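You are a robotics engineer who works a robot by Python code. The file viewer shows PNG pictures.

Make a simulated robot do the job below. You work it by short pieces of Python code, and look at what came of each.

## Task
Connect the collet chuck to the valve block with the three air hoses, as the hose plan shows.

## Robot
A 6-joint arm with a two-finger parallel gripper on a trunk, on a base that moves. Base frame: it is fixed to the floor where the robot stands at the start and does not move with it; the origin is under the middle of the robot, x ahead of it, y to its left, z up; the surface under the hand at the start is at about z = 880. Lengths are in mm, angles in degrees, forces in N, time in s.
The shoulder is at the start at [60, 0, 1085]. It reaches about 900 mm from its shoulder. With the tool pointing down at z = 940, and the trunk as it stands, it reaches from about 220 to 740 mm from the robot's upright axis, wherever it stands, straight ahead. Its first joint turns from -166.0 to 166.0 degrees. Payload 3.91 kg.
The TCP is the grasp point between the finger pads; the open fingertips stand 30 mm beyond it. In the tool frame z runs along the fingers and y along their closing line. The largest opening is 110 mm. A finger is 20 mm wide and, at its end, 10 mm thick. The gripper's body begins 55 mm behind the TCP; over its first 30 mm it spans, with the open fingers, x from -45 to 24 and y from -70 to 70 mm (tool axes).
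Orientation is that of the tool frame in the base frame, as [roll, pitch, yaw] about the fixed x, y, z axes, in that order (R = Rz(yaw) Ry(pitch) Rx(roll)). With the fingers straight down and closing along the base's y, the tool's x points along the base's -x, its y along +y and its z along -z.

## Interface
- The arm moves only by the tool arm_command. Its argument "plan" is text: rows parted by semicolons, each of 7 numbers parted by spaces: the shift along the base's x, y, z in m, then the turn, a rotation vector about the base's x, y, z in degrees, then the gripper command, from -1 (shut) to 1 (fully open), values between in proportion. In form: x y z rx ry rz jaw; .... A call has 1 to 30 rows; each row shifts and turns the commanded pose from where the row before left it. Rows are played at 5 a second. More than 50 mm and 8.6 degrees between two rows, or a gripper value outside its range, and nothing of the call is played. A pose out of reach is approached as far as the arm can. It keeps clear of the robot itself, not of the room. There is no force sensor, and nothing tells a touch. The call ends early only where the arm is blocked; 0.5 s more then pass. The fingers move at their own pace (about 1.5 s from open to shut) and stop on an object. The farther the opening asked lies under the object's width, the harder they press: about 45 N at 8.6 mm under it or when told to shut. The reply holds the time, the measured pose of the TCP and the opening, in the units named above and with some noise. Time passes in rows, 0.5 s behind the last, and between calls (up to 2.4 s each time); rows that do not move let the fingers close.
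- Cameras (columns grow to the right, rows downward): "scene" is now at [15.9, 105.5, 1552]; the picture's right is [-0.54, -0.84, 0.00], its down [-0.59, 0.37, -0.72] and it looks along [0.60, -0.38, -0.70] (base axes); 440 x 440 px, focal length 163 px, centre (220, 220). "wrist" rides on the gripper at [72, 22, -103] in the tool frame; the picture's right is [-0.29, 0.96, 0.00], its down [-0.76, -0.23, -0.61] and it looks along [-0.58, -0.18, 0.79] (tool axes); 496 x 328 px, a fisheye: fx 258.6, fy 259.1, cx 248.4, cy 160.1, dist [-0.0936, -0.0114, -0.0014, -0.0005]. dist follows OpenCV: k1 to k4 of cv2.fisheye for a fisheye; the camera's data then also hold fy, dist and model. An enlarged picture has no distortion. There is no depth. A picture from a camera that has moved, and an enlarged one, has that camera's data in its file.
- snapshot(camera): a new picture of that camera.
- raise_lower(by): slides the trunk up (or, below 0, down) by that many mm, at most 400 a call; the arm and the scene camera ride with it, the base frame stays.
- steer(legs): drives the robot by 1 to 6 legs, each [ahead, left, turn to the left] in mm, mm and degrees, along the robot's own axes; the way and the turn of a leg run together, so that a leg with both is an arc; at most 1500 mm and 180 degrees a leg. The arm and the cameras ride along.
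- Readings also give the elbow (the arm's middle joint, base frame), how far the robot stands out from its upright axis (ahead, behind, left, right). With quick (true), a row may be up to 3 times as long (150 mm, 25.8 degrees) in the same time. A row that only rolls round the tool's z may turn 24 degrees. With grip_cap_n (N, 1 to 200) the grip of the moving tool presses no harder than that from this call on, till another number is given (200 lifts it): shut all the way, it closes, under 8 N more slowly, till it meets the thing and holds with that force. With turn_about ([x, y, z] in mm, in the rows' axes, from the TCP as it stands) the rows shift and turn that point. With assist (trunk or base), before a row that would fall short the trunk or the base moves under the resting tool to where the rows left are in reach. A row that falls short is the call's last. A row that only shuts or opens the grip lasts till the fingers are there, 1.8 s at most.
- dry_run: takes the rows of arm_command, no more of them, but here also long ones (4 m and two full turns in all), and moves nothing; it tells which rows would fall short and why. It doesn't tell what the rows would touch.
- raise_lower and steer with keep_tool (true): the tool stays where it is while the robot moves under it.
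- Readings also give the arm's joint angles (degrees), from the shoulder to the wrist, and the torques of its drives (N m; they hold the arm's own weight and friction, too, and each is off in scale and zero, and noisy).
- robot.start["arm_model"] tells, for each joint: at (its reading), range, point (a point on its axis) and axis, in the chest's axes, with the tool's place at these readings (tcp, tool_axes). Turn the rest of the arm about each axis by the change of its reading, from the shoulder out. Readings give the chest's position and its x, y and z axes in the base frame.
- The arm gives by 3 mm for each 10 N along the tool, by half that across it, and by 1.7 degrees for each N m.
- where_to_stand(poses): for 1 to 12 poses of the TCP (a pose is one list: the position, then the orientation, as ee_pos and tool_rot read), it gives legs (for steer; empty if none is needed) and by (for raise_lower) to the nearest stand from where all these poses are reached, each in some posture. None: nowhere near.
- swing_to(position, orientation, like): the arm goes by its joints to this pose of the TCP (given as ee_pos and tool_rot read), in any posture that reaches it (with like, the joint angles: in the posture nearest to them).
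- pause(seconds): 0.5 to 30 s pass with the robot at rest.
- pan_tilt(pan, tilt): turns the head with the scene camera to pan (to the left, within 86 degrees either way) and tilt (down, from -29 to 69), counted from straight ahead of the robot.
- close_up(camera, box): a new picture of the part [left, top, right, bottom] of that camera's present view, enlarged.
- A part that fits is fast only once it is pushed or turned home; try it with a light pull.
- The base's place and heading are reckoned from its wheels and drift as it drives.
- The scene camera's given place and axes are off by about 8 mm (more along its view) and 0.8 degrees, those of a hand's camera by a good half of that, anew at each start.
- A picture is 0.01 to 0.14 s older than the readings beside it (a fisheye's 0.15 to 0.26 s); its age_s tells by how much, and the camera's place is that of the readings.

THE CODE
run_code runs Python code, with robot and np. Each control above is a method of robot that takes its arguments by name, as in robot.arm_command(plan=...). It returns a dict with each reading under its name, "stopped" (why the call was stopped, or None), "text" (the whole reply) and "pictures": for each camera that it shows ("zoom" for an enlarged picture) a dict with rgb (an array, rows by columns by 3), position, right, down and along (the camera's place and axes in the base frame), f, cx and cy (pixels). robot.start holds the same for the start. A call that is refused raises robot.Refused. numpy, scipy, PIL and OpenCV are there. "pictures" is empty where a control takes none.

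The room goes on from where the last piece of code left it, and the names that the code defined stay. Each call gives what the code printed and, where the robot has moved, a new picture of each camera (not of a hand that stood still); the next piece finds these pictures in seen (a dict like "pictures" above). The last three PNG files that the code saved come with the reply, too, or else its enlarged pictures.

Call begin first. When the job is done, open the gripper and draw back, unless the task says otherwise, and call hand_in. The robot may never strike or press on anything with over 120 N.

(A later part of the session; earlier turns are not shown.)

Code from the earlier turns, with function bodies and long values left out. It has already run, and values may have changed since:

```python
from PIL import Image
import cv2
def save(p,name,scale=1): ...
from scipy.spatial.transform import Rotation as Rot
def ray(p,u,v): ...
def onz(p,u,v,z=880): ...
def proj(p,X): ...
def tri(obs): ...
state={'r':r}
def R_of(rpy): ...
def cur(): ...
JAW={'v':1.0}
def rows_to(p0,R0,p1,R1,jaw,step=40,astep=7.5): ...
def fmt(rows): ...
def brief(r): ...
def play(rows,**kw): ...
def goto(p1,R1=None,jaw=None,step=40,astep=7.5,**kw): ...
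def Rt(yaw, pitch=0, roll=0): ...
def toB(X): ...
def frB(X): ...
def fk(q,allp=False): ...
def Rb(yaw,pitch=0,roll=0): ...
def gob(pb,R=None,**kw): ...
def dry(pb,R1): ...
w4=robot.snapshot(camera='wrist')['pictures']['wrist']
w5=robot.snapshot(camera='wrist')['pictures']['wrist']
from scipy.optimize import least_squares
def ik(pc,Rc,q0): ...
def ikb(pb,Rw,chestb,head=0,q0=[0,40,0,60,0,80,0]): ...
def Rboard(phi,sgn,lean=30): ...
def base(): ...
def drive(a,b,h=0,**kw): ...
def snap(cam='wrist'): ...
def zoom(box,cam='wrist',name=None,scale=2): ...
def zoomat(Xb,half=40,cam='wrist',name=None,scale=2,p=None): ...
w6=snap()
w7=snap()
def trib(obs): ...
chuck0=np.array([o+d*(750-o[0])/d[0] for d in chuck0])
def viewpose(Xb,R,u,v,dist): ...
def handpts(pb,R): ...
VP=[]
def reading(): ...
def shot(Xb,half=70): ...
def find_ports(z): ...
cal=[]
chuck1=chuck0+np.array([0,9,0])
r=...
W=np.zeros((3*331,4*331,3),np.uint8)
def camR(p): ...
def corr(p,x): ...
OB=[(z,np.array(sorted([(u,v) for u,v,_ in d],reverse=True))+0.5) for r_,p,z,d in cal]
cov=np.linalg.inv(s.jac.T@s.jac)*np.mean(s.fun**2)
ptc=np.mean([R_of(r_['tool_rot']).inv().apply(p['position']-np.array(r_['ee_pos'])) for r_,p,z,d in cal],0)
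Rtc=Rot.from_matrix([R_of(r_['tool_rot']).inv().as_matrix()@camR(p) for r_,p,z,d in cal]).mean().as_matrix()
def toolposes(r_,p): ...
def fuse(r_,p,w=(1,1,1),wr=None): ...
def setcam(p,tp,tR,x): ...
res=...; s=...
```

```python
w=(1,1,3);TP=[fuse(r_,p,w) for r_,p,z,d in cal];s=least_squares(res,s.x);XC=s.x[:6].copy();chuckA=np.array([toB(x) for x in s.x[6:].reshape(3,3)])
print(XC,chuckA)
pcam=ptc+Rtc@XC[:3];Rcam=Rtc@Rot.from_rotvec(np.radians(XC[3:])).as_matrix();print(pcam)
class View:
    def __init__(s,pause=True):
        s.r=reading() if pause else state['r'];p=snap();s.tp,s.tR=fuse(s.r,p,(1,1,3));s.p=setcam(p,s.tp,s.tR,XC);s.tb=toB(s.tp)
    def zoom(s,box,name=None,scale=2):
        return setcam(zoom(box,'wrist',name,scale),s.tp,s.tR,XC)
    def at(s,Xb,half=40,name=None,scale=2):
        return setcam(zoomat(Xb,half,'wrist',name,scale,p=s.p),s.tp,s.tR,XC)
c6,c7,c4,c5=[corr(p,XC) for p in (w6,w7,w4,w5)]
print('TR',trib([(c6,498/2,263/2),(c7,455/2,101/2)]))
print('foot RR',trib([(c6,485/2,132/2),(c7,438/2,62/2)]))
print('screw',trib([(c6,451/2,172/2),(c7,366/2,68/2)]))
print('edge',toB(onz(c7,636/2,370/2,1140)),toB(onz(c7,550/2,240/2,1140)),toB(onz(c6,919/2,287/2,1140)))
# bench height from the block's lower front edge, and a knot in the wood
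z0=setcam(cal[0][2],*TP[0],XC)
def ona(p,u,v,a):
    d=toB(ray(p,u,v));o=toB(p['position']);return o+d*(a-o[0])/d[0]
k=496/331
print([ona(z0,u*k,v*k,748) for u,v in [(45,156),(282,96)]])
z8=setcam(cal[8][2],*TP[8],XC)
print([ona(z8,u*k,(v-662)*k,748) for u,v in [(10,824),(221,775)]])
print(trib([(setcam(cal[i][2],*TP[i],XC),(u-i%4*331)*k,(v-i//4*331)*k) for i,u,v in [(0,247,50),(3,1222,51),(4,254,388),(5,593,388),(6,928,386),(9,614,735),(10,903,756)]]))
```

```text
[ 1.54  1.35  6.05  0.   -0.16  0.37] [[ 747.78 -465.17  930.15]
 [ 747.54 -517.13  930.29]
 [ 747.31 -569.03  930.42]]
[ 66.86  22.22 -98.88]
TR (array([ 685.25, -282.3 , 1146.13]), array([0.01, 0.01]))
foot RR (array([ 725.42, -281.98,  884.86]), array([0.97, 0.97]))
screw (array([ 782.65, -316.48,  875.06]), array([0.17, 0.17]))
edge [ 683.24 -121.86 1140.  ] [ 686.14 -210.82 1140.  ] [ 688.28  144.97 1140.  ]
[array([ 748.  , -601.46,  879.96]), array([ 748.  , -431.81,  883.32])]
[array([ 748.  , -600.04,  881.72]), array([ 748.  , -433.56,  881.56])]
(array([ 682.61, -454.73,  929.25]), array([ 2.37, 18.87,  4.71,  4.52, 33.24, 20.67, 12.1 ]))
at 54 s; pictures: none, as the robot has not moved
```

```python
cb=toB(state['r']['chest position']);G=np.array([680,-73,1136.])
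path=[([640,-480,1230],Rb(20,10)),([650,-250,1240],Rb(70,10)),(G+[-5,-40,65],Rboard(30,1,12)),(G+[0,-15,25],Rboard(30,1,25)),(G,Rboard(30,1,30)),(G+[0,0,20],Rboard(30,1,30)),(G+[-40,0,45],Rboard(30,1,30))]
for pb,R in path:
    q,e=ikb(pb,R,cb,q0=[0,40,0,40,0,100,-80]);print(pb,q.round(0),round(e,1))
for pb,R in path[:3]:
    r=gob(pb,R)
    if r['stopped']:break
V=View();save(V.p,'a.png',2)
print(proj(V.p,[frB([685,b,1146]) for b in (-150,-73,0)])*2)
```

```text
[640, -480, 1230] [ 22.  35.   0.  55.   7.  83. -42.] 0.0
[650, -250, 1240] [ -2.  34.   0.  54.   9.  88. -68.] 0.0
[ 675. -113. 1201.] [ -8.  50.   0.  39.  32.  96. -77.] 0.0
[ 680.  -88. 1161.] [-10.  62.   0.  27.  35. 107. -67.] 0.0
[ 680.  -73. 1136.] [-11.  67.   0.  22.  37. 110. -64.] 0.0
[ 680.  -73. 1156.] [-11.  67.   0.  20.  38. 112. -62.] 0.0
[ 640.  -73. 1181.] [-12.  56.   0.  36.  37. 108. -65.] 0.0
t 56.0 pos [408.5, -689.3, 1228.9] rot [179.9, 10.1, 177.7] gap 110.1 stopped None q [21.9, 35.4, 0.0, 54.6, 6.8, 82.5, -42.3]
   bench [ 641.19 -480.5  1228.9 ]
t 58.2 pos [504.2, -477.3, 1239.3] rot [-179.9, 10.1, -132.6] gap 110.1 stopped None q [-1.6, 33.9, 0.0, 55.0, 9.4, 87.2, -68.1]
   bench [ 648.47 -248.02 1239.3 ]
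t 59.5 pos [578.6, -362.6, 1201.4] rot [166.1, 28.9, -119.3] gap 110.1 stopped None q [-7.8, 50.0, 0.0, 39.5, 31.4, 96.9, -76.7]
   bench [ 673.32 -113.58 1201.4 ]
[[338.93  93.43]
 [440.48 236.6 ]
 [493.6  311.67]]
at 60 s; pictures: scene, wrist, a.png
```

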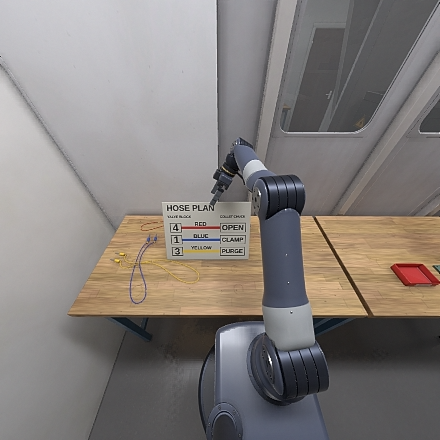

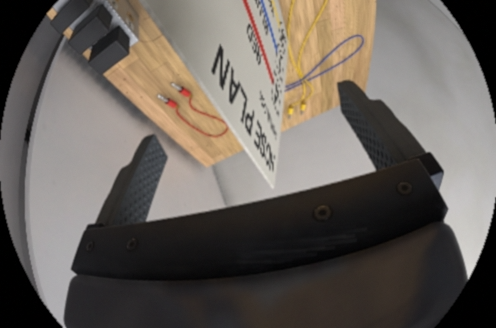

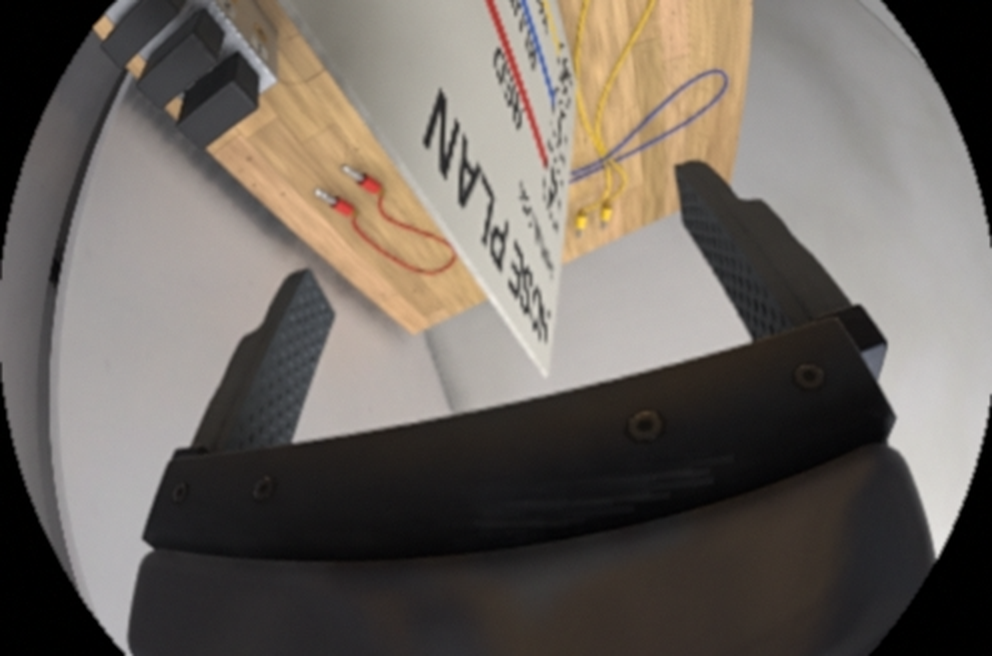

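```python
print(trib([(V.p,547/2,376/2),(c6,919/2,287/2)]),toB(onz(V.p,547/2,376/2,1146)))
for pb,R in path[3:5]:
    r=gob(pb,R,step=15,astep=4)
    if r['stopped']:break
V=View();save(V.p,'a.png',2)
zoom([180,130,290,240],'scene','b.png')
print(V.tb,proj(V.p,[frB([685,b,1146]) for b in (-150,-110,-73,0)])*2)
```

```text
(array([ 681.01,  129.87, 1146.66]), array([1.36, 1.36])) [ 680.32  127.94 1146.  ]
t 61.1 pos [596.0, -344.1, 1160.0] rot [152.2, 27.1, -126.1] gap 110.1 stopped None q [-9.3, 61.5, 0.0, 27.3, 35.4, 106.7, -68.1]
   bench [ 682.31  -89.83 1160.  ]
t 61.9 pos [599.8, -326.0, 1137.7] rot [146.0, 25.7, -128.9] gap 110.1 stopped None q [-10.6, 66.6, 0.0, 22.9, 37.7, 109.9, -63.9]
   bench [ 678.9   -71.65 1137.7 ]
[ 679.01  -72.35 1138.53] [[298.65 111.64]
 [429.09 268.85]
 [489.55 340.31]
 [544.24 404.26]]
at 62 s; pictures: scene, wrist, a.png, b.png
```

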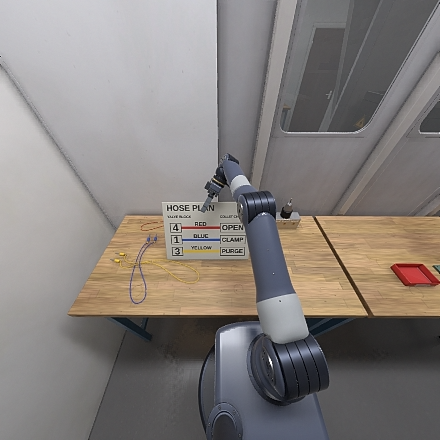

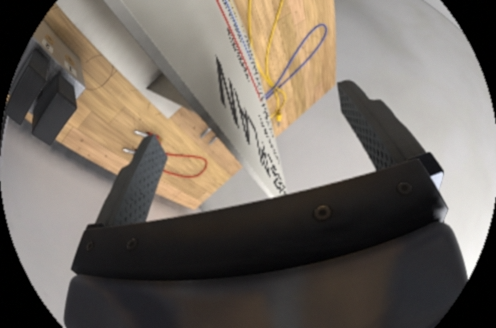

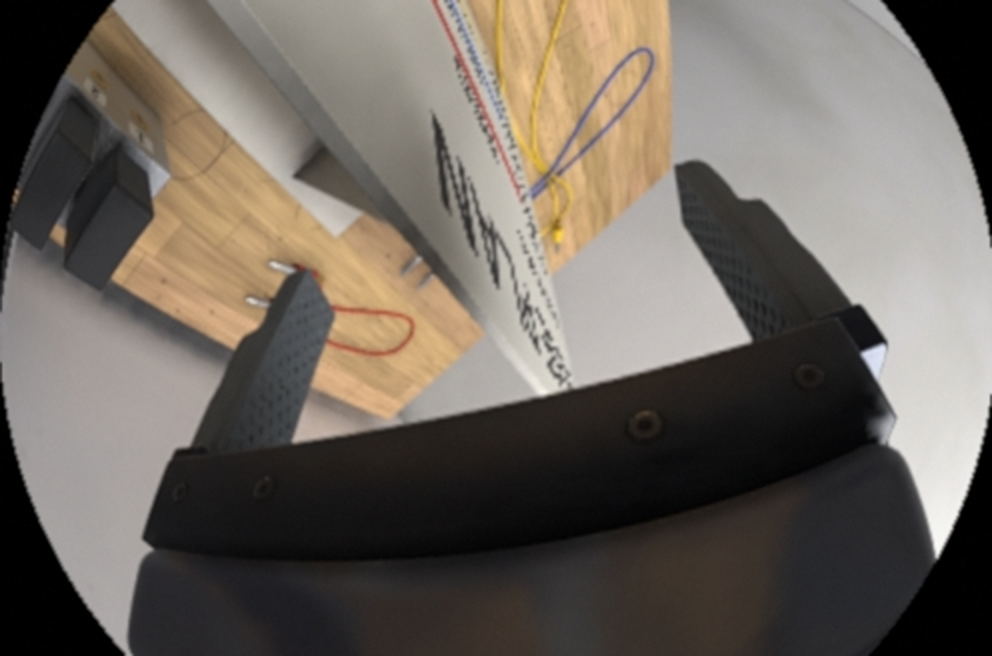

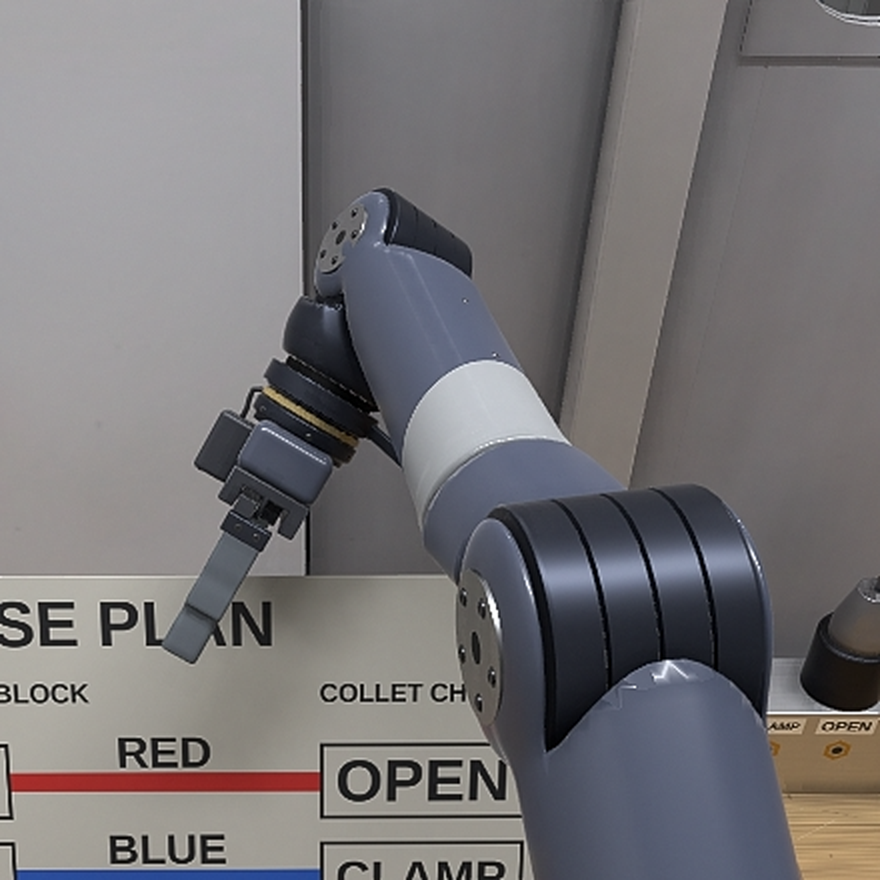

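```python
def grip(j,n=1,**kw):
    JAW['v']=j;r=robot.arm_command(plan=fmt([[0,0,0,0,0,0,j]]*n),**kw);state['r']=r;brief(r);return r
def jawfor(mm): return mm/110*2-1
def moveb(d,step=10,**kw):
    dp=frB(d);n=int(max(1,np.ceil(np.linalg.norm(dp)/step)))
    r=play([list(dp/n/1000)+[0,0,0,JAW['v']]]*n,**kw);brief(r);print('   bench',toB(r['ee_pos']),'tq',r['joint torques'])
    t=[l for l in r['text'].split('\n') if 'reach' in l or 'block' in l or 'short' in l]
    if t:print(t)
    return r
print(state['r']['joint torques'])
grip(jawfor(22));
r=grip(-1,2);print(r['joint torques'],toB(r['ee_pos']))
board_grip=dict(r=r,base=base())
r=moveb([-3,0,12],step=4)
V=View();save(V.p,'a.png',2)
zoom([150,180,260,290],'scene','b.png')
```

```text
[0.3, -24.68, 0.04, -6.92, 0.67, 0.33, 0.01]
t 63.7 pos [600.0, -325.9, 1137.4] rot [145.7, 25.4, -128.8] gap 22.2 stopped None q [-10.6, 66.8, 0.0, 22.5, 37.7, 110.2, -63.5]
t 64.7 pos [600.2, -326.3, 1137.7] rot [146.0, 25.9, -128.7] gap 2.7 stopped None q [-10.6, 66.7, 0.0, 22.7, 37.9, 109.9, -64.0]
[0.04, -22.77, 0.31, -6.78, 0.36, 0.02, 0.11] [ 679.38  -71.78 1137.7 ]
t 65.9 pos [597.9, -325.1, 1148.3] rot [146.2, 25.8, -128.6] gap 2.7 stopped None q [-10.7, 65.4, 0.0, 23.2, 37.8, 110.4, -63.4]
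   bench [ 676.8   -71.55 1148.3 ] tq [0.26, -25.23, -0.01, -7.78, 1.12, 0.68, 0.13]
at 66 s; pictures: scene, wrist, a.png, b.png
```

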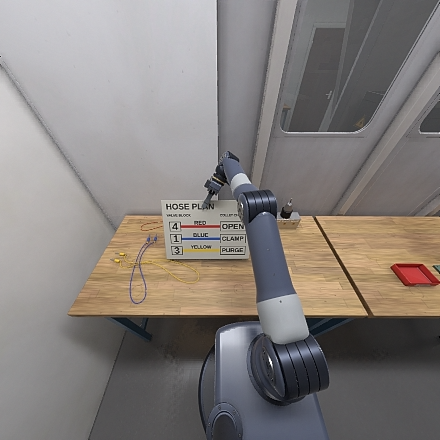

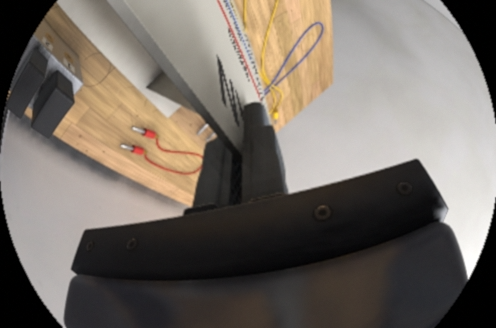

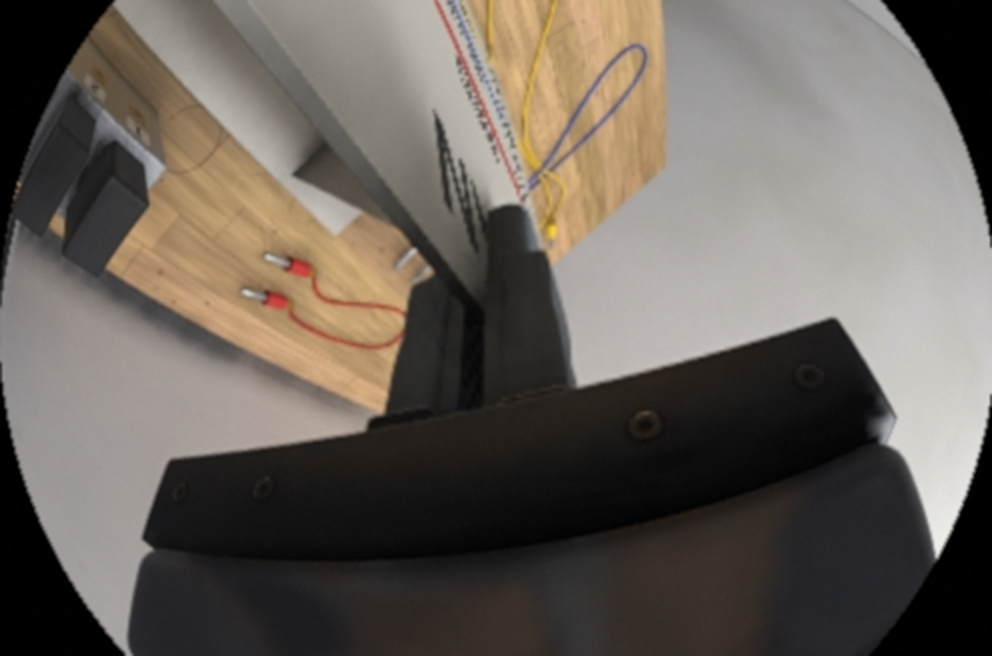

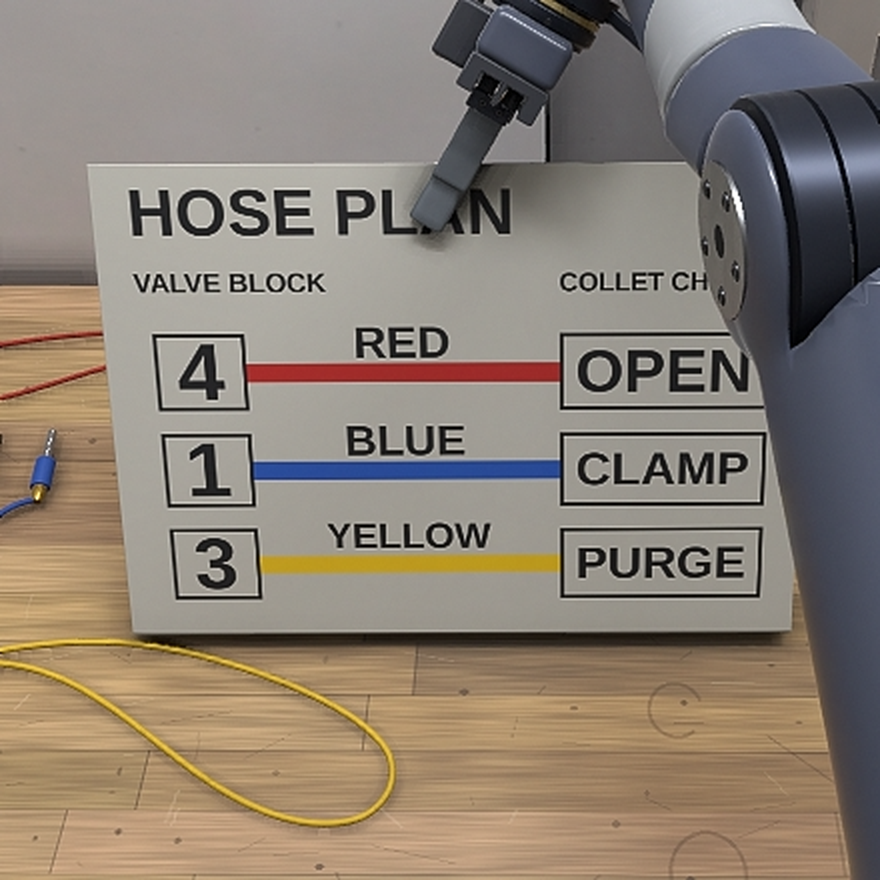

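```python
r=moveb([-15,0,20],step=7)
r=moveb([-25,0,22],step=8)
drive(-45,-300,0)
r=robot.pan_tilt(pan=-86,tilt=55);state['r']=r
p=snap('scene');save(p,'a.png',2)
sc6=p
r=robot.pan_tilt(pan=0,tilt=45);state['r']=r
```

```text
t 67.6 pos [583.7, -318.0, 1169.7] rot [145.8, 25.7, -128.8] gap 2.7 stopped None q [-10.9, 61.4, 0.0, 27.5, 38.0, 110.1, -63.2]
   bench [ 660.96  -70.42 1169.7 ] tq [-0.24, -24.79, -0.15, -7.57, 1.0, 0.7, 0.16]
t 69.0 pos [559.9, -310.7, 1189.9] rot [146.0, 25.7, -128.8] gap 2.7 stopped None q [-11.3, 55.0, 0.0, 35.7, 37.7, 108.4, -64.0]
   bench [ 636.18  -72.78 1189.9 ] tq [0.51, -23.36, 0.18, -7.94, 1.09, 0.75, 0.08]
t 70.2 pos [466.4, -278.0, 1188.4] rot [145.8, 25.5, -129.4] gap 2.7 stopped None q [-11.3, 55.2, 0.0, 35.6, 37.7, 108.4, -64.0]
   base [ -38.21 -299.2     0.  ] tcp [ 537.28  -78.35 1188.4 ]
at 74 s; pictures: scene, wrist, a.png
```

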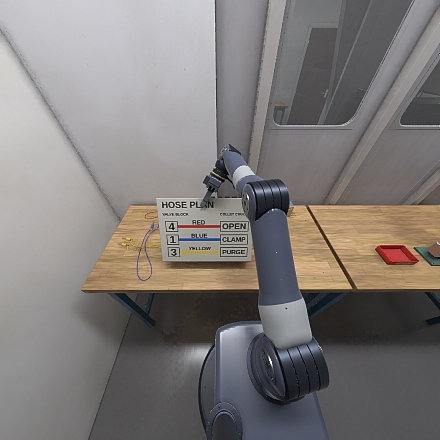

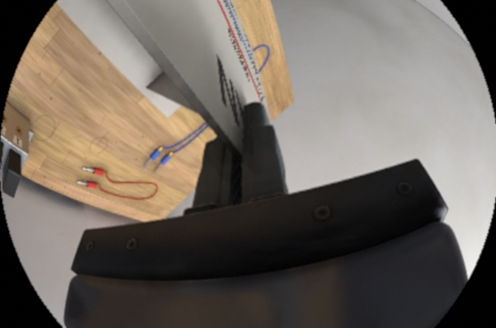

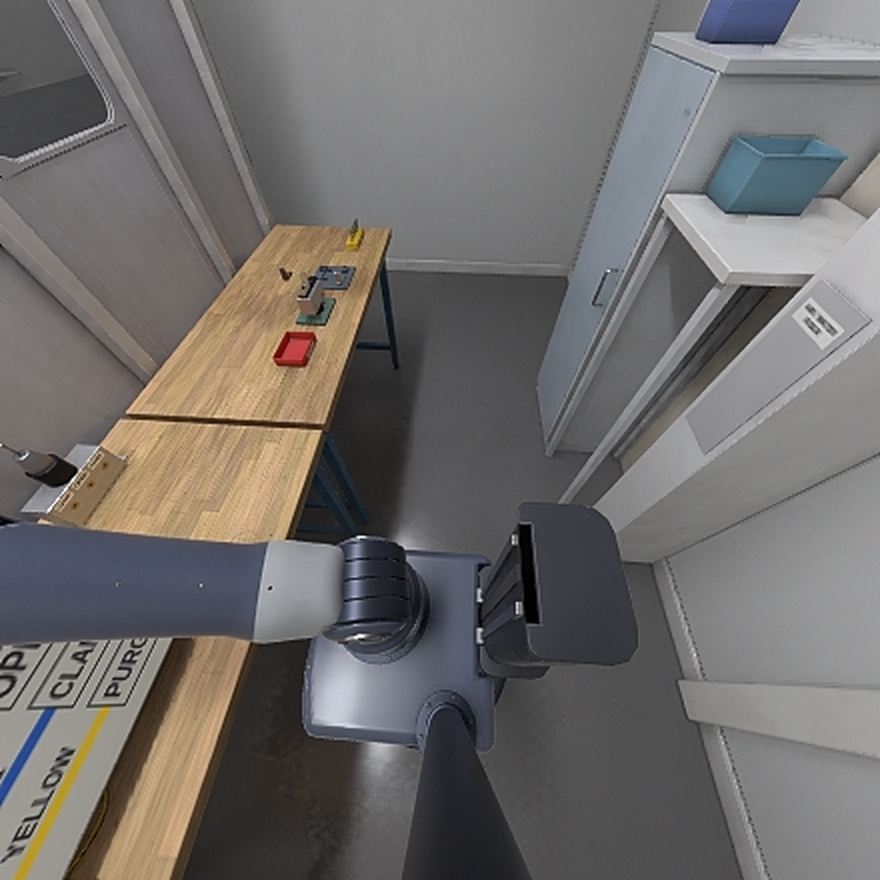

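```python
for uv in [(548,455),(538,385),(565,277),(655,563),(365,530),(397,368),(700,720)]:
    print(uv,toB(onz(sc6,uv[0]/2,uv[1]/2,0)))
for uv in [(725,280),(665,198)]:
    print(uv,[toB(onz(sc6,uv[0]/2,uv[1]/2,h)) for h in (800,1000,1200)])
print([toB(onz(sc6,560/2,502/2,h)) for h in (0,200,400)],toB(sc6['position']))
print(state['r']['text'])
```

```text
(548, 455) [ -651.75 -1282.78     0.  ]
(538, 385) [ -652.55 -1846.23     0.  ]
(565, 277) [-1044.62 -3255.63     0.  ]
(655, 563) [-1083.23  -706.24     0.  ]
(365, 530) [ 316.77 -770.56   -0.  ]
(397, 368) [  325.08 -1945.46     0.  ]
(700, 720) [-1075.4   -137.94     0.  ]
(725, 280) [array([-1292.94, -1763.53,   800.  ]), array([ -992.28, -1377.87,  1000.  ]), array([-691.62, -992.22, 1200.  ])]
(665, 198) [array([-1331.99, -2721.37,   800.  ]), array([-1021.53, -2095.45,  1000.  ]), array([ -711.07, -1469.52,  1200.  ])]
[array([-679.17, -990.39,   -0.  ]), array([-605.94, -894.69,  200.  ]), array([-532.72, -799.  ,  400.  ])] [ -94.35 -226.12 1597.3 ]
clock: 74.2
ee_pos: [466.4, -277.0, 1189.8]
tool_rot: [146.0, 25.7, -129.1]
finger_gap: 2.7
joint angles: [-11.4, 55.1, 0.0, 35.7, 37.7, 108.4, -64.0]
joint torques: [0.21, -23.51, 0.05, -7.5, 1.06, 0.67, 0.1]
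elbow: [174.6, -338.1, 1381.8]
trunk travel left (down, up): [-586.0, 4.0]
robot x, y, heading: [-150.0, -261.7, -22.5]
stands out: [723.0, 296.0, 296.0, 296.0]
chest position: [-153.0, -262.8, 1146.3]
chest axes: [[0.923, -0.3849, -0.0013], [0.3849, 0.923, -0.0008], [0.0015, 0.0003, 1.0]]
head pan, tilt: [0.0, 45.0]
at 74 s; pictures: none, as the robot has not moved
```

```python
drive(-40,-1120,0)
sc7=snap('scene');z=zoom([130,170,330,320],'scene','a.png')
```

```text
t 78.6 pos [152.8, -1021.7, 1189.7] rot [145.9, 25.6, -128.1] gap 0.0 stopped None q [-11.3, 55.2, 0.0, 35.6, 37.7, 108.5, -63.9]
   base [  -44.83 -1119.69     1.  ] tcp [ 532.16 -885.45 1189.7 ]
at 79 s; pictures: scene, wrist, a.png
```

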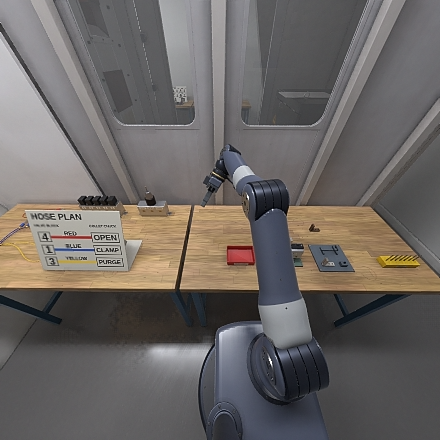

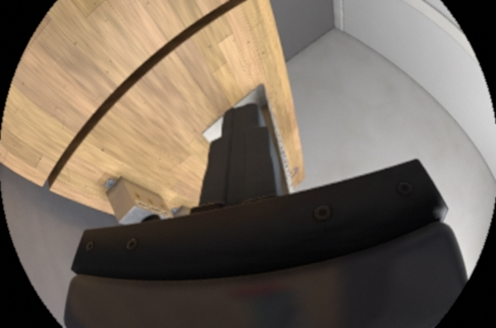

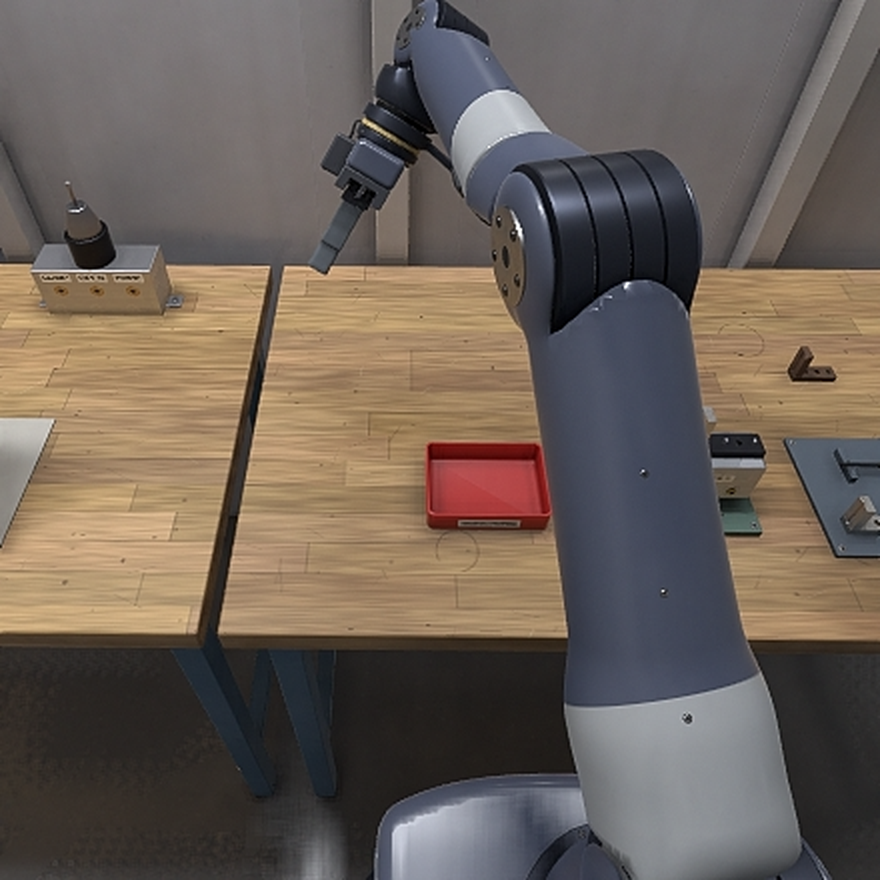

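```python
for n,uv,h in [('tray L',(428,444),905),('tray LF',(428,513),905),('chuck L',(47,313),880),('chuck R',(164,313),880),('bench1 FR',(198,634),880),('bench2 FL',(218,635),880),('foot RR',(55,419),884),('leg',(325,797),0),('leg',(262,797),0)]:
    print(n,toB(onz(z,uv[0]/2,uv[1]/2,h)))
zoom([0,180,170,310],'scene','a.png')
gob([470,-950,1250],Rb(45,10),jaw=1)
drive(-40,-520,0)
sc8=snap('scene');zs8=zoom([60,170,260,310],'scene','b.png')
```

```text
tray L [ 496.72 -996.6   905.  ]
tray LF [ 403.52 -995.33  905.  ]
chuck L [ 739.53 -440.26  880.  ]
chuck R [ 742.77 -612.33  880.  ]
bench1 FR [ 276.24 -761.94  880.  ]
bench2 FL [ 275.61 -782.35  880.  ]
foot RR [ 541.91 -523.58  884.  ]
leg [ 321.22 -825.7     0.  ]
leg [ 319.03 -704.66    0.  ]
t 80.7 pos [68.8, -1057.9, 1250.1] rot [180.0, 10.1, -157.6] gap 109.5 stopped None q [-17.7, 22.7, 0.0, 69.0, 4.5, 79.1, -26.7]
   bench [ 468.4  -951.04 1250.1 ]
t 84.1 pos [302.1, -509.9, 1250.9] rot [179.9, 9.9, -158.2] gap 109.5 stopped None q [-17.7, 22.8, 0.0, 68.9, 4.6, 79.3, -26.7]
   base [ -38.92 -518.57    0.2 ] tcp [ 474.23 -355.48 1250.9 ]
at 84 s; pictures: scene, wrist, a.png, b.png
```

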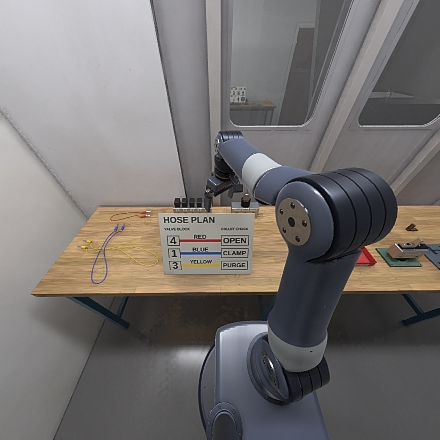

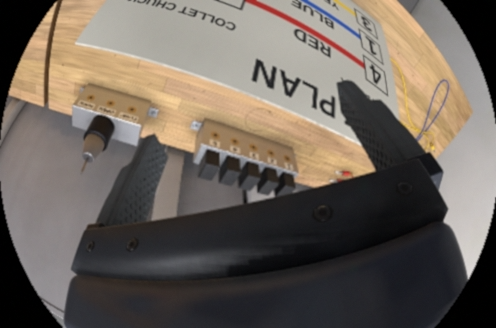

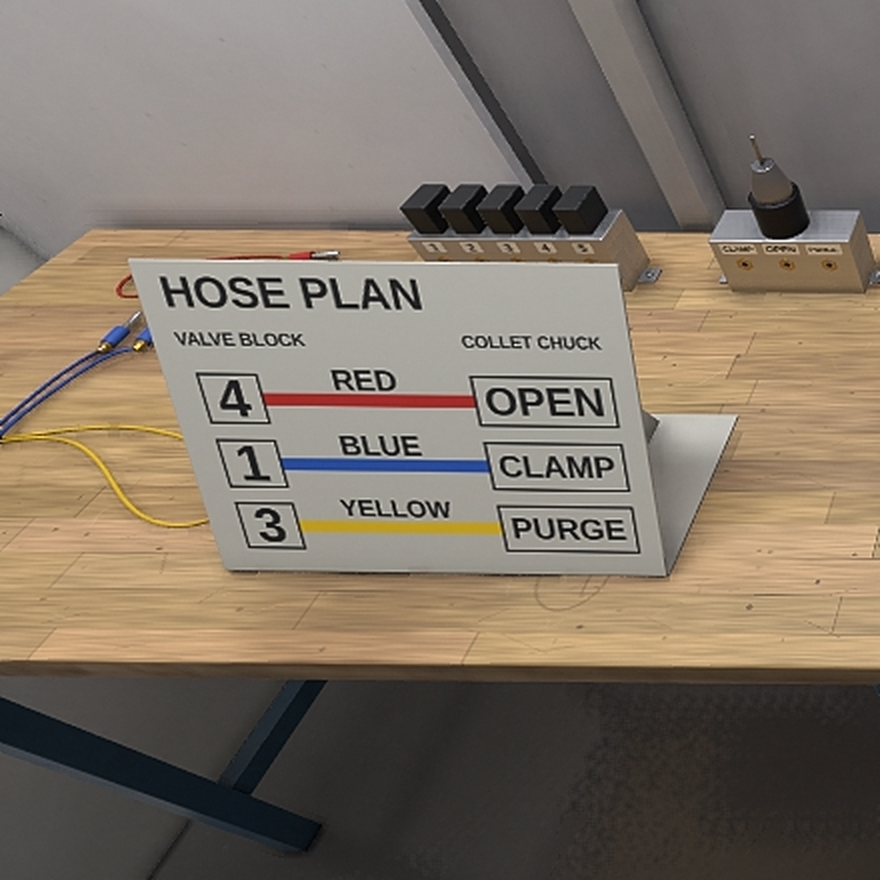

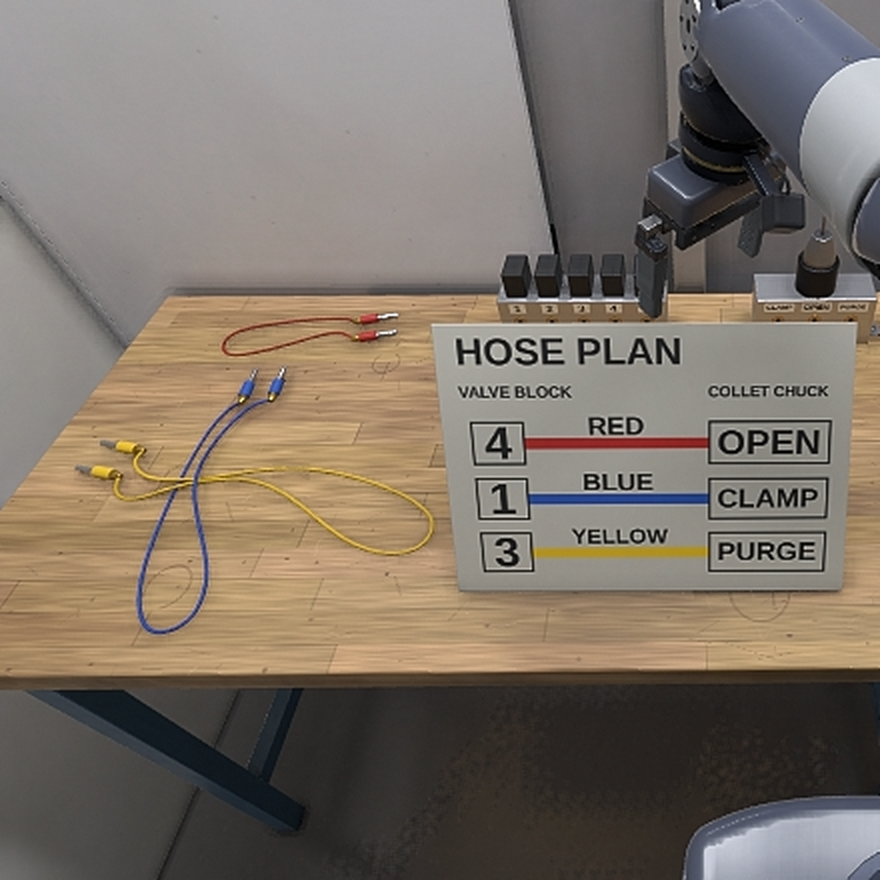

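```python
V1=View();save(V1.p,'a.png',2)
print(toB(onz(V1.p,77,43,1146)),toB(onz(V1.p,250,98,1146)))
print([toB(onz(zs8,u/2,v/2,h)) for u,v,h in [(432,324,1146),(856,323,1146),(459,590,883),(841,591,883)]])
gob([440,-330,1260],Rb(-30,5))
V2=View();save(V2.p,'b.png',2)
```

```text
[ 503.6  -504.42 1146.  ] [ 505.61 -328.51 1146.  ]
[array([ 491.47, -104.57, 1146.  ]), array([ 495.4 , -508.64, 1146.  ]), array([ 354.17, -100.74,  883.  ]), array([ 355.51, -511.91,  883.  ])]
t 87.0 pos [280.1, -474.8, 1259.4] rot [-180.0, 5.0, 127.2] gap 109.5 stopped None q [-25.7, 22.5, 0.0, 67.5, -4.2, 87.2, 56.4]
   bench [ 440.48 -331.47 1259.4 ]
at 87 s; pictures: scene, wrist, a.png, b.png
```

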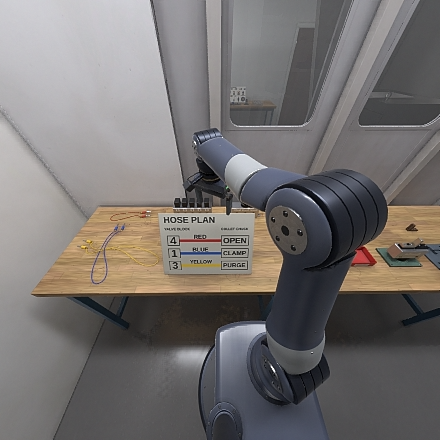

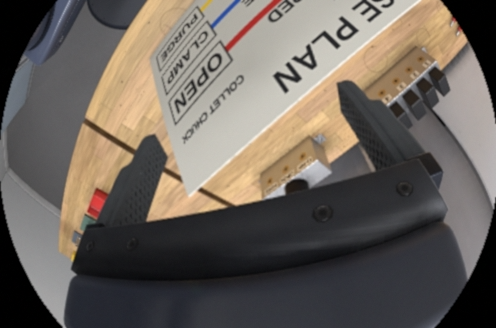

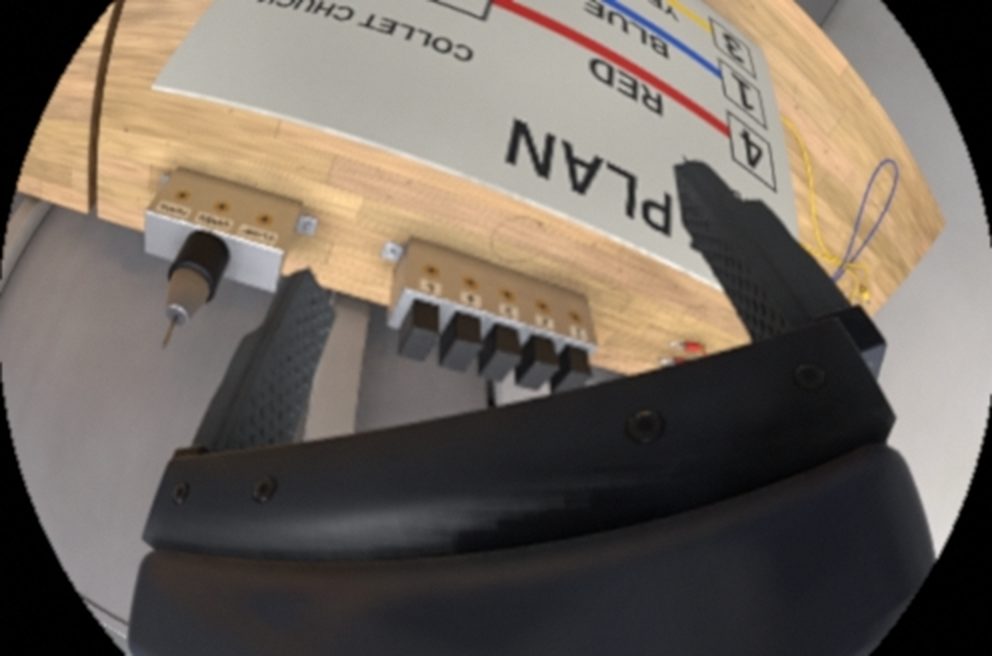

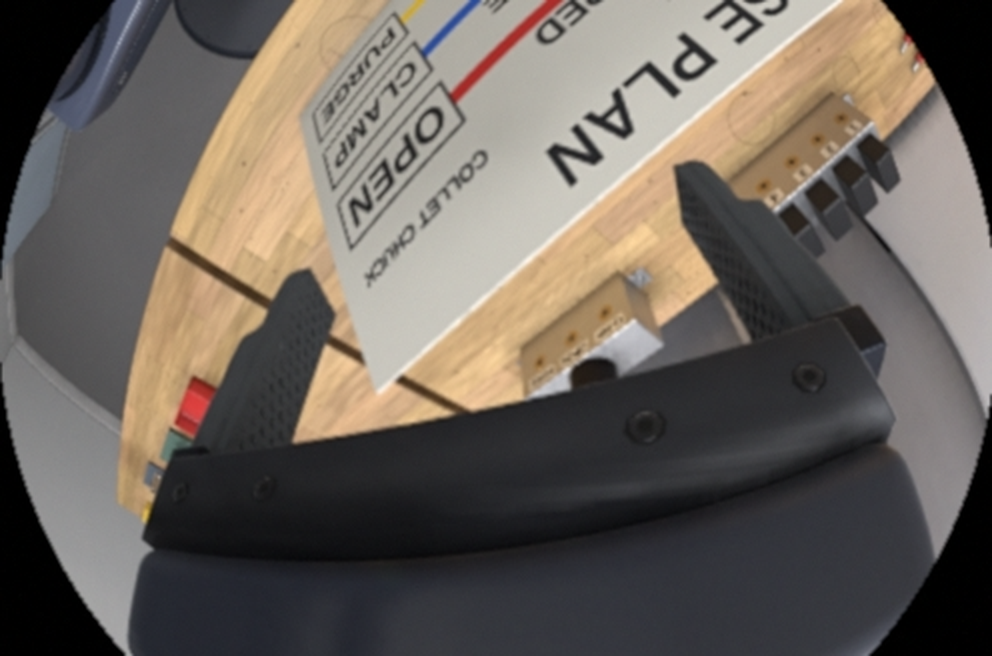

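```python
print(trib([(V1.p,154/2,88/2),(V2.p,379/2,390/2)]),toB(onz(V2.p,600/2,186/2,1146)),toB(onz(V2.p,800/2,33/2,1146)))
cb=toB(state['r']['chest position']);G=np.array([492.5,-299,1124.])
for phi in (0,10):
  for pb,R in [(G+[10,0,85],Rboard(phi,1,10)),(G+[12,0,35],Rboard(phi,1,22)),(G,Rboard(phi,1)),(G+[-56,0,3],Rboard(phi,1)),(G+[-56,-220,3],Rboard(phi,1)),(G+[-56,-450,3],Rboard(phi,1))]:
    q,e=ikb(pb,R,cb,q0=[0,40,0,40,0,100,-80]);print(phi,pb,q.round(0),round(e,1))
```

```text
(array([ 505.44, -506.  , 1142.22]), array([1.12, 1.12])) [ 496.99 -316.99 1146.  ] [ 501.38 -182.19 1146.  ]
0 [ 502.5 -299.  1209. ] [-23.  43.   0.  46.   4. 100. -66.] 0.0
0 [ 504.5 -299.  1159. ] [-22.  52.   0.  41.   8. 108. -67.] 0.0
0 [ 492.5 -299.  1124. ] [-21.  56.   0.  41.  11. 111. -68.] 0.0
0 [ 436.5 -299.  1127. ] [-23.  47.   0.  58.  12. 103. -67.] 0.0
0 [ 436.5 -519.  1127. ] [ -0.  40.   0.  70.   0. 101. -90.] 0.0
0 [ 436.5 -749.  1127. ] [  24.   47.    0.   57.  -12.  103. -114.] 0.0
10 [ 502.5 -299.  1209. ] [-20.  40.   0.  51.  13.  95. -69.] 0.0
10 [ 504.5 -299.  1159. ] [-18.  49.   0.  46.  17. 102. -69.] 0.0
10 [ 492.5 -299.  1124. ] [-18.  54.   0.  46.  19. 105. -68.] 0.0
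10 [ 436.5 -299.  1127. ] [-20.  45.   0.  62.  19.  98. -69.] 0.0
10 [ 436.5 -519.  1127. ] [  4.  40.   0.  70.   8. 100. -92.] 0.0
10 [ 436.5 -749.  1127. ] [  27.   50.    0.   53.   -4.  109. -115.] 0.0
at 87 s; pictures: none, as the robot has not moved
```

```python
G=np.array([491.5,-299,1123.])
for pb,R in [(G+[10,0,110],Rboard(0,1,8)),(G+[14,0,45],Rboard(0,1,20)),(G+[2,0,4],Rboard(0,1))]:
    r=gob(pb,R,step=20,astep=6)
    if r['stopped']:break
V=View();save(V.p,'a.png',2)
print(V.tb,proj(V.p,[frB([503,b,1144]) for b in (-330,-299,-270,-200)])*2)
```

```text
t 92.0 pos [349.8, -468.0, 1230.9] rot [171.7, 0.1, -112.1] gap 109.5 stopped None q [-23.0, 41.2, 0.0, 44.6, 3.4, 101.9, -66.4]
   bench [ 502.27 -298.51 1230.9 ]
t 93.3 pos [351.9, -468.9, 1167.2] rot [160.3, -0.3, -112.9] gap 109.5 stopped None q [-21.5, 49.8, 0.0, 42.4, 7.4, 106.2, -66.8]
   bench [ 504.55 -298.54 1167.2 ]
t 94.3 pos [343.2, -464.9, 1128.2] rot [149.7, 0.1, -112.6] gap 109.5 stopped None q [-20.6, 55.9, 0.0, 40.9, 11.4, 111.4, -67.7]
   bench [ 494.98 -298.17 1128.2 ]
[ 494.2  -299.01 1127.7 ] [[439.28 225.83]
 [492.53 354.26]
 [528.2  438.77]
 [577.05 552.47]]
at 95 s; pictures: scene, wrist, a.png
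```

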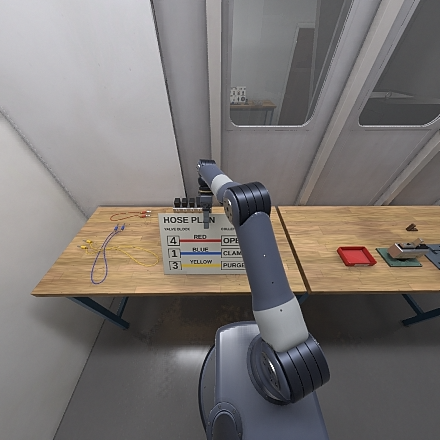

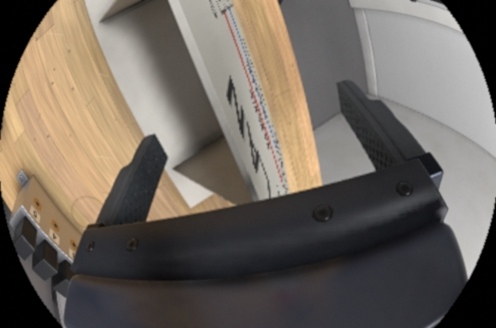

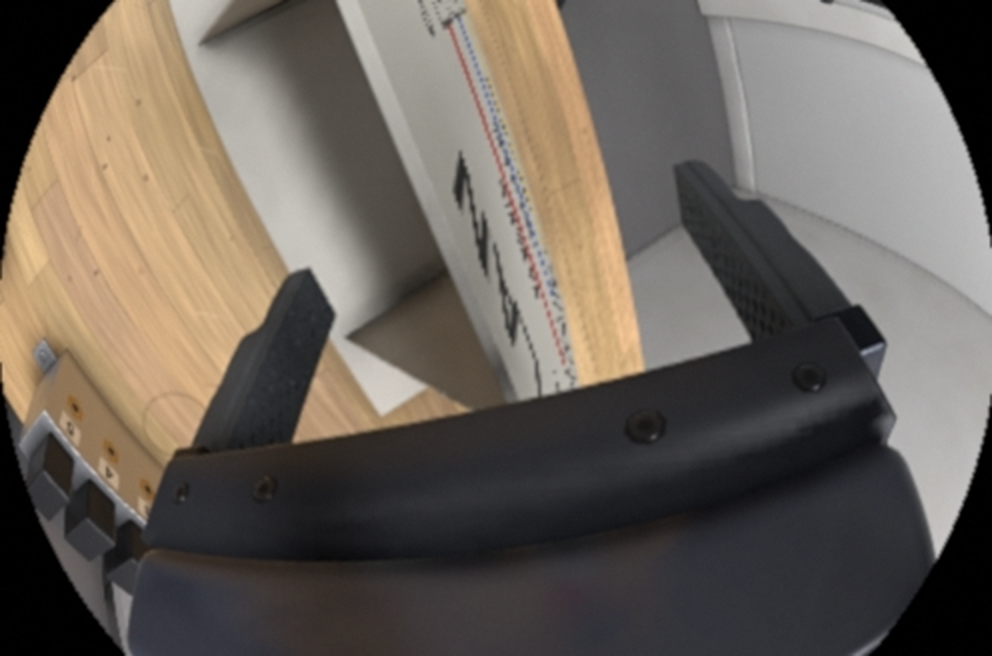

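```python
moveb([-2.5,0,-4])
grip(jawfor(20));r=grip(-1,2)
r=moveb([0,0,5],step=2.5)
r=moveb([-52,-60,0],step=8)
r=moveb([0,-160,0],step=10)
V=View();save(V.p,'a.png',2)
z=zoom([140,170,400,330],'scene','b.png')
```

```text
t 95.2 pos [339.7, -463.7, 1124.6] rot [149.8, 0.1, -112.6] gap 109.5 stopped None q [-20.7, 55.5, 0.0, 42.1, 11.4, 110.6, -67.8]
   bench [ 491.29 -298.41 1124.6 ] tq [-0.24, -22.3, -0.07, -6.59, 0.18, 0.53, -0.04]
t 96.6 pos [339.6, -464.0, 1123.7] rot [149.8, 0.0, -112.4] gap 20.1 stopped None q [-20.7, 55.4, 0.0, 42.2, 11.1, 110.4, -67.7]
t 97.6 pos [339.8, -463.9, 1123.9] rot [150.1, 0.1, -112.3] gap 2.9 stopped None q [-20.7, 55.4, 0.0, 42.2, 11.0, 110.3, -67.9]
t 98.3 pos [339.6, -464.3, 1128.9] rot [150.1, -0.1, -112.5] gap 2.9 stopped None q [-20.8, 55.1, 0.0, 42.0, 11.0, 110.7, -67.6]
   bench [ 491.43 -299.   1128.9 ] tq [0.05, -23.65, 0.2, -6.97, 0.45, 0.92, -0.01]
t 100.6 pos [269.2, -499.4, 1131.0] rot [150.1, -0.1, -112.6] gap 2.9 stopped None q [-16.8, 43.4, 0.0, 63.0, 8.6, 102.2, -73.2]
   bench [ 439.82 -358.37 1131.  ] tq [-0.06, -19.3, 0.02, -6.83, 0.21, 1.1, -0.01]
t 104.3 pos [207.3, -647.2, 1130.4] rot [149.9, -0.1, -112.5] gap 2.9 stopped None q [0.3, 40.0, 0.0, 68.8, 0.0, 101.1, -90.0]
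   bench [ 439.19 -518.6  1130.4 ] tq [0.16, -18.26, -0.01, -6.4, -0.07, 1.18, -0.05]
at 105 s; pictures: scene, wrist, a.png, b.png
```

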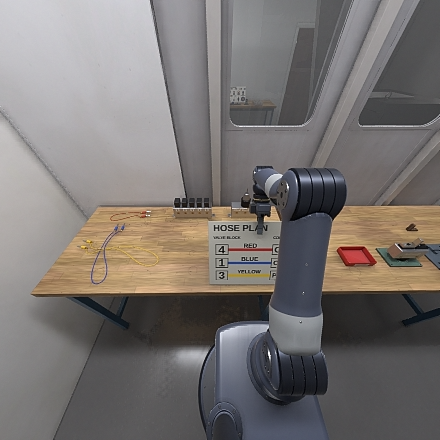

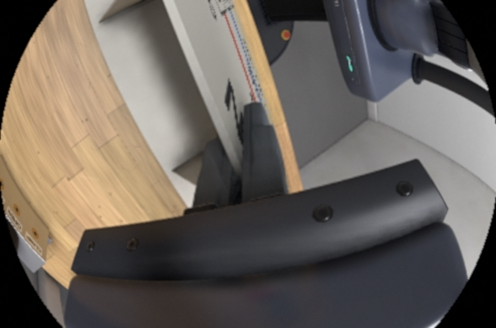

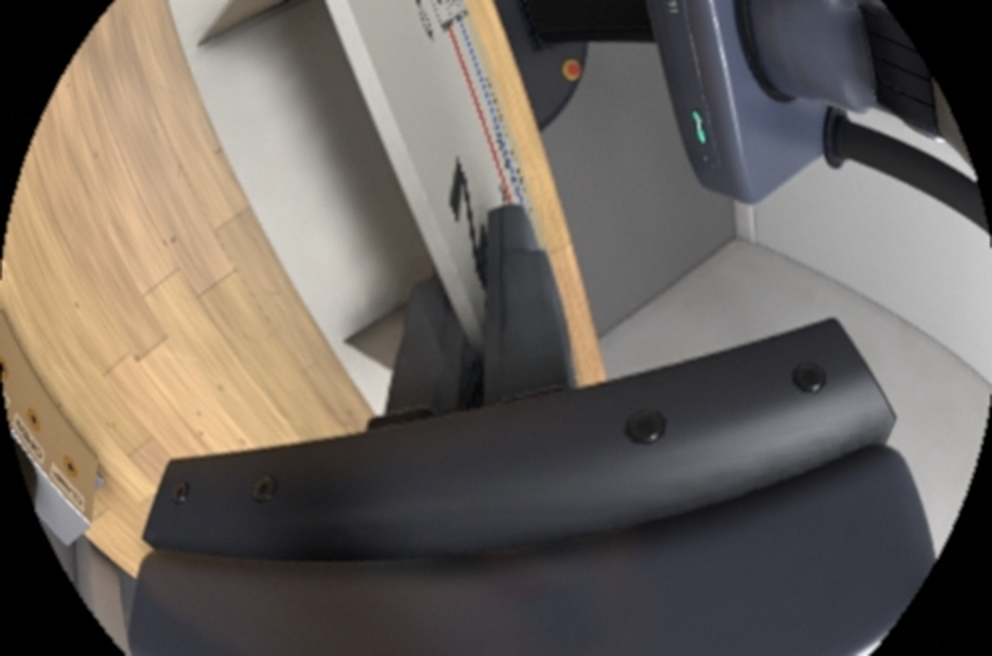

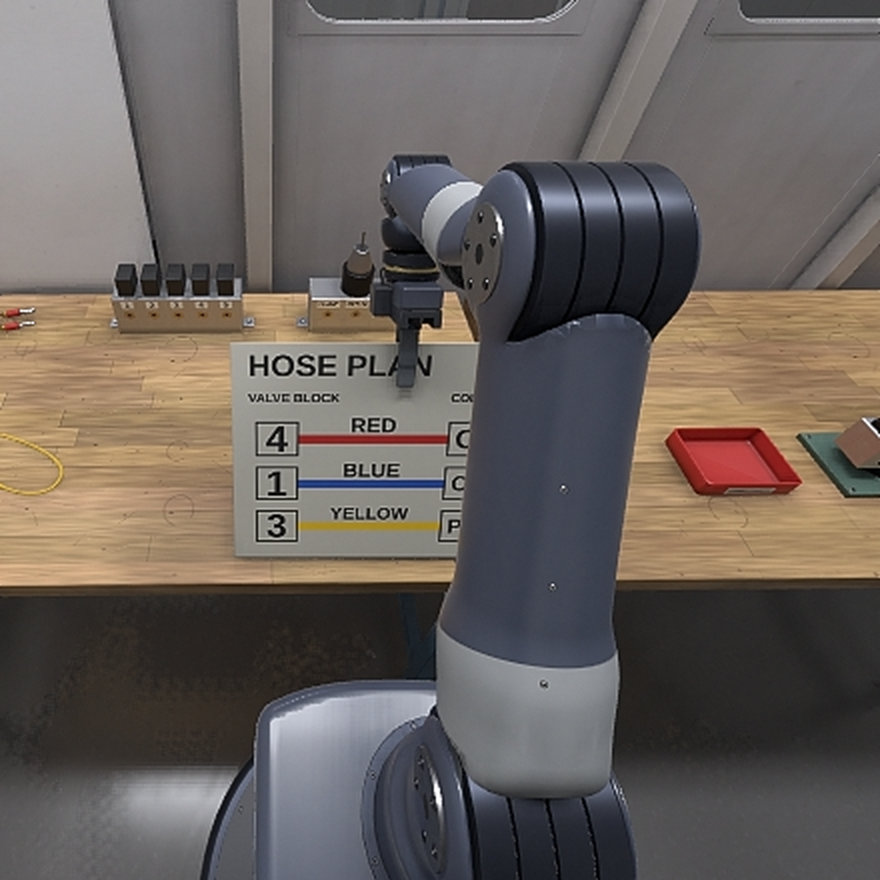

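```python
print('tray',toB(onz(z,669/2,430/2,903)),toB(onz(z,700/2,488/2,903)),'board L',toB(onz(z,235/2,557/2,888)))
r=moveb([-2,-222,0],step=10)
print(r['finger_gap'])
r=moveb([0,0,-6],step=2)
grip(jawfor(60))
board_park=toB(state['r']['ee_pos']);print(board_park)
gob(board_park+[30,0,52],step=15)
gob(board_park+[20,30,130],Rb(70,0),step=20)
zoom([200,180,400,330],'scene','b.png')
```

```text
tray [ 500.73 -982.63  903.  ] [ 400.45 -976.45  903.  ] board L [ 303.3  -317.32  888.  ]
t 110.4 pos [121.1, -853.2, 1128.7] rot [149.9, 0.0, -112.5] gap 2.9 stopped None q [23.6, 46.5, 0.0, 57.4, -11.7, 103.6, -113.3]
   bench [ 438.39 -741.91 1128.7 ] tq [-0.1, -20.38, 0.17, -7.01, -0.39, 1.03, 0.04]
2.9
t 111.3 pos [120.8, -852.5, 1123.6] rot [149.9, 0.1, -112.6] gap 2.9 stopped None q [23.6, 47.0, 0.0, 57.6, -11.6, 103.1, -113.1]
   bench [ 437.84 -741.38 1123.6 ] tq [-0.11, -21.31, 0.06, -6.53, -0.28, 0.86, -0.04]
t 112.5 pos [120.7, -854.1, 1124.7] rot [149.9, 0.2, -112.6] gap 60.4 stopped None q [23.6, 46.9, 0.0, 57.7, -11.6, 103.0, -113.2]
[ 438.36 -742.9  1124.7 ]
t 114.0 pos [147.8, -863.3, 1176.9] rot [149.9, 0.2, -112.5] gap 60.4 stopped None q [22.5, 49.2, 0.0, 44.6, -11.8, 113.9, -114.3]
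   bench [ 466.92 -741.02 1176.9 ]
t 115.6 pos [151.5, -833.5, 1252.5] rot [179.9, 0.1, -132.4] gap 60.4 stopped None q [24.1, 27.2, 0.0, 61.8, 0.1, 91.0, -93.9]
   bench [ 458.93 -712.08 1252.5 ]
at 116 s; pictures: scene, wrist, b.png
```

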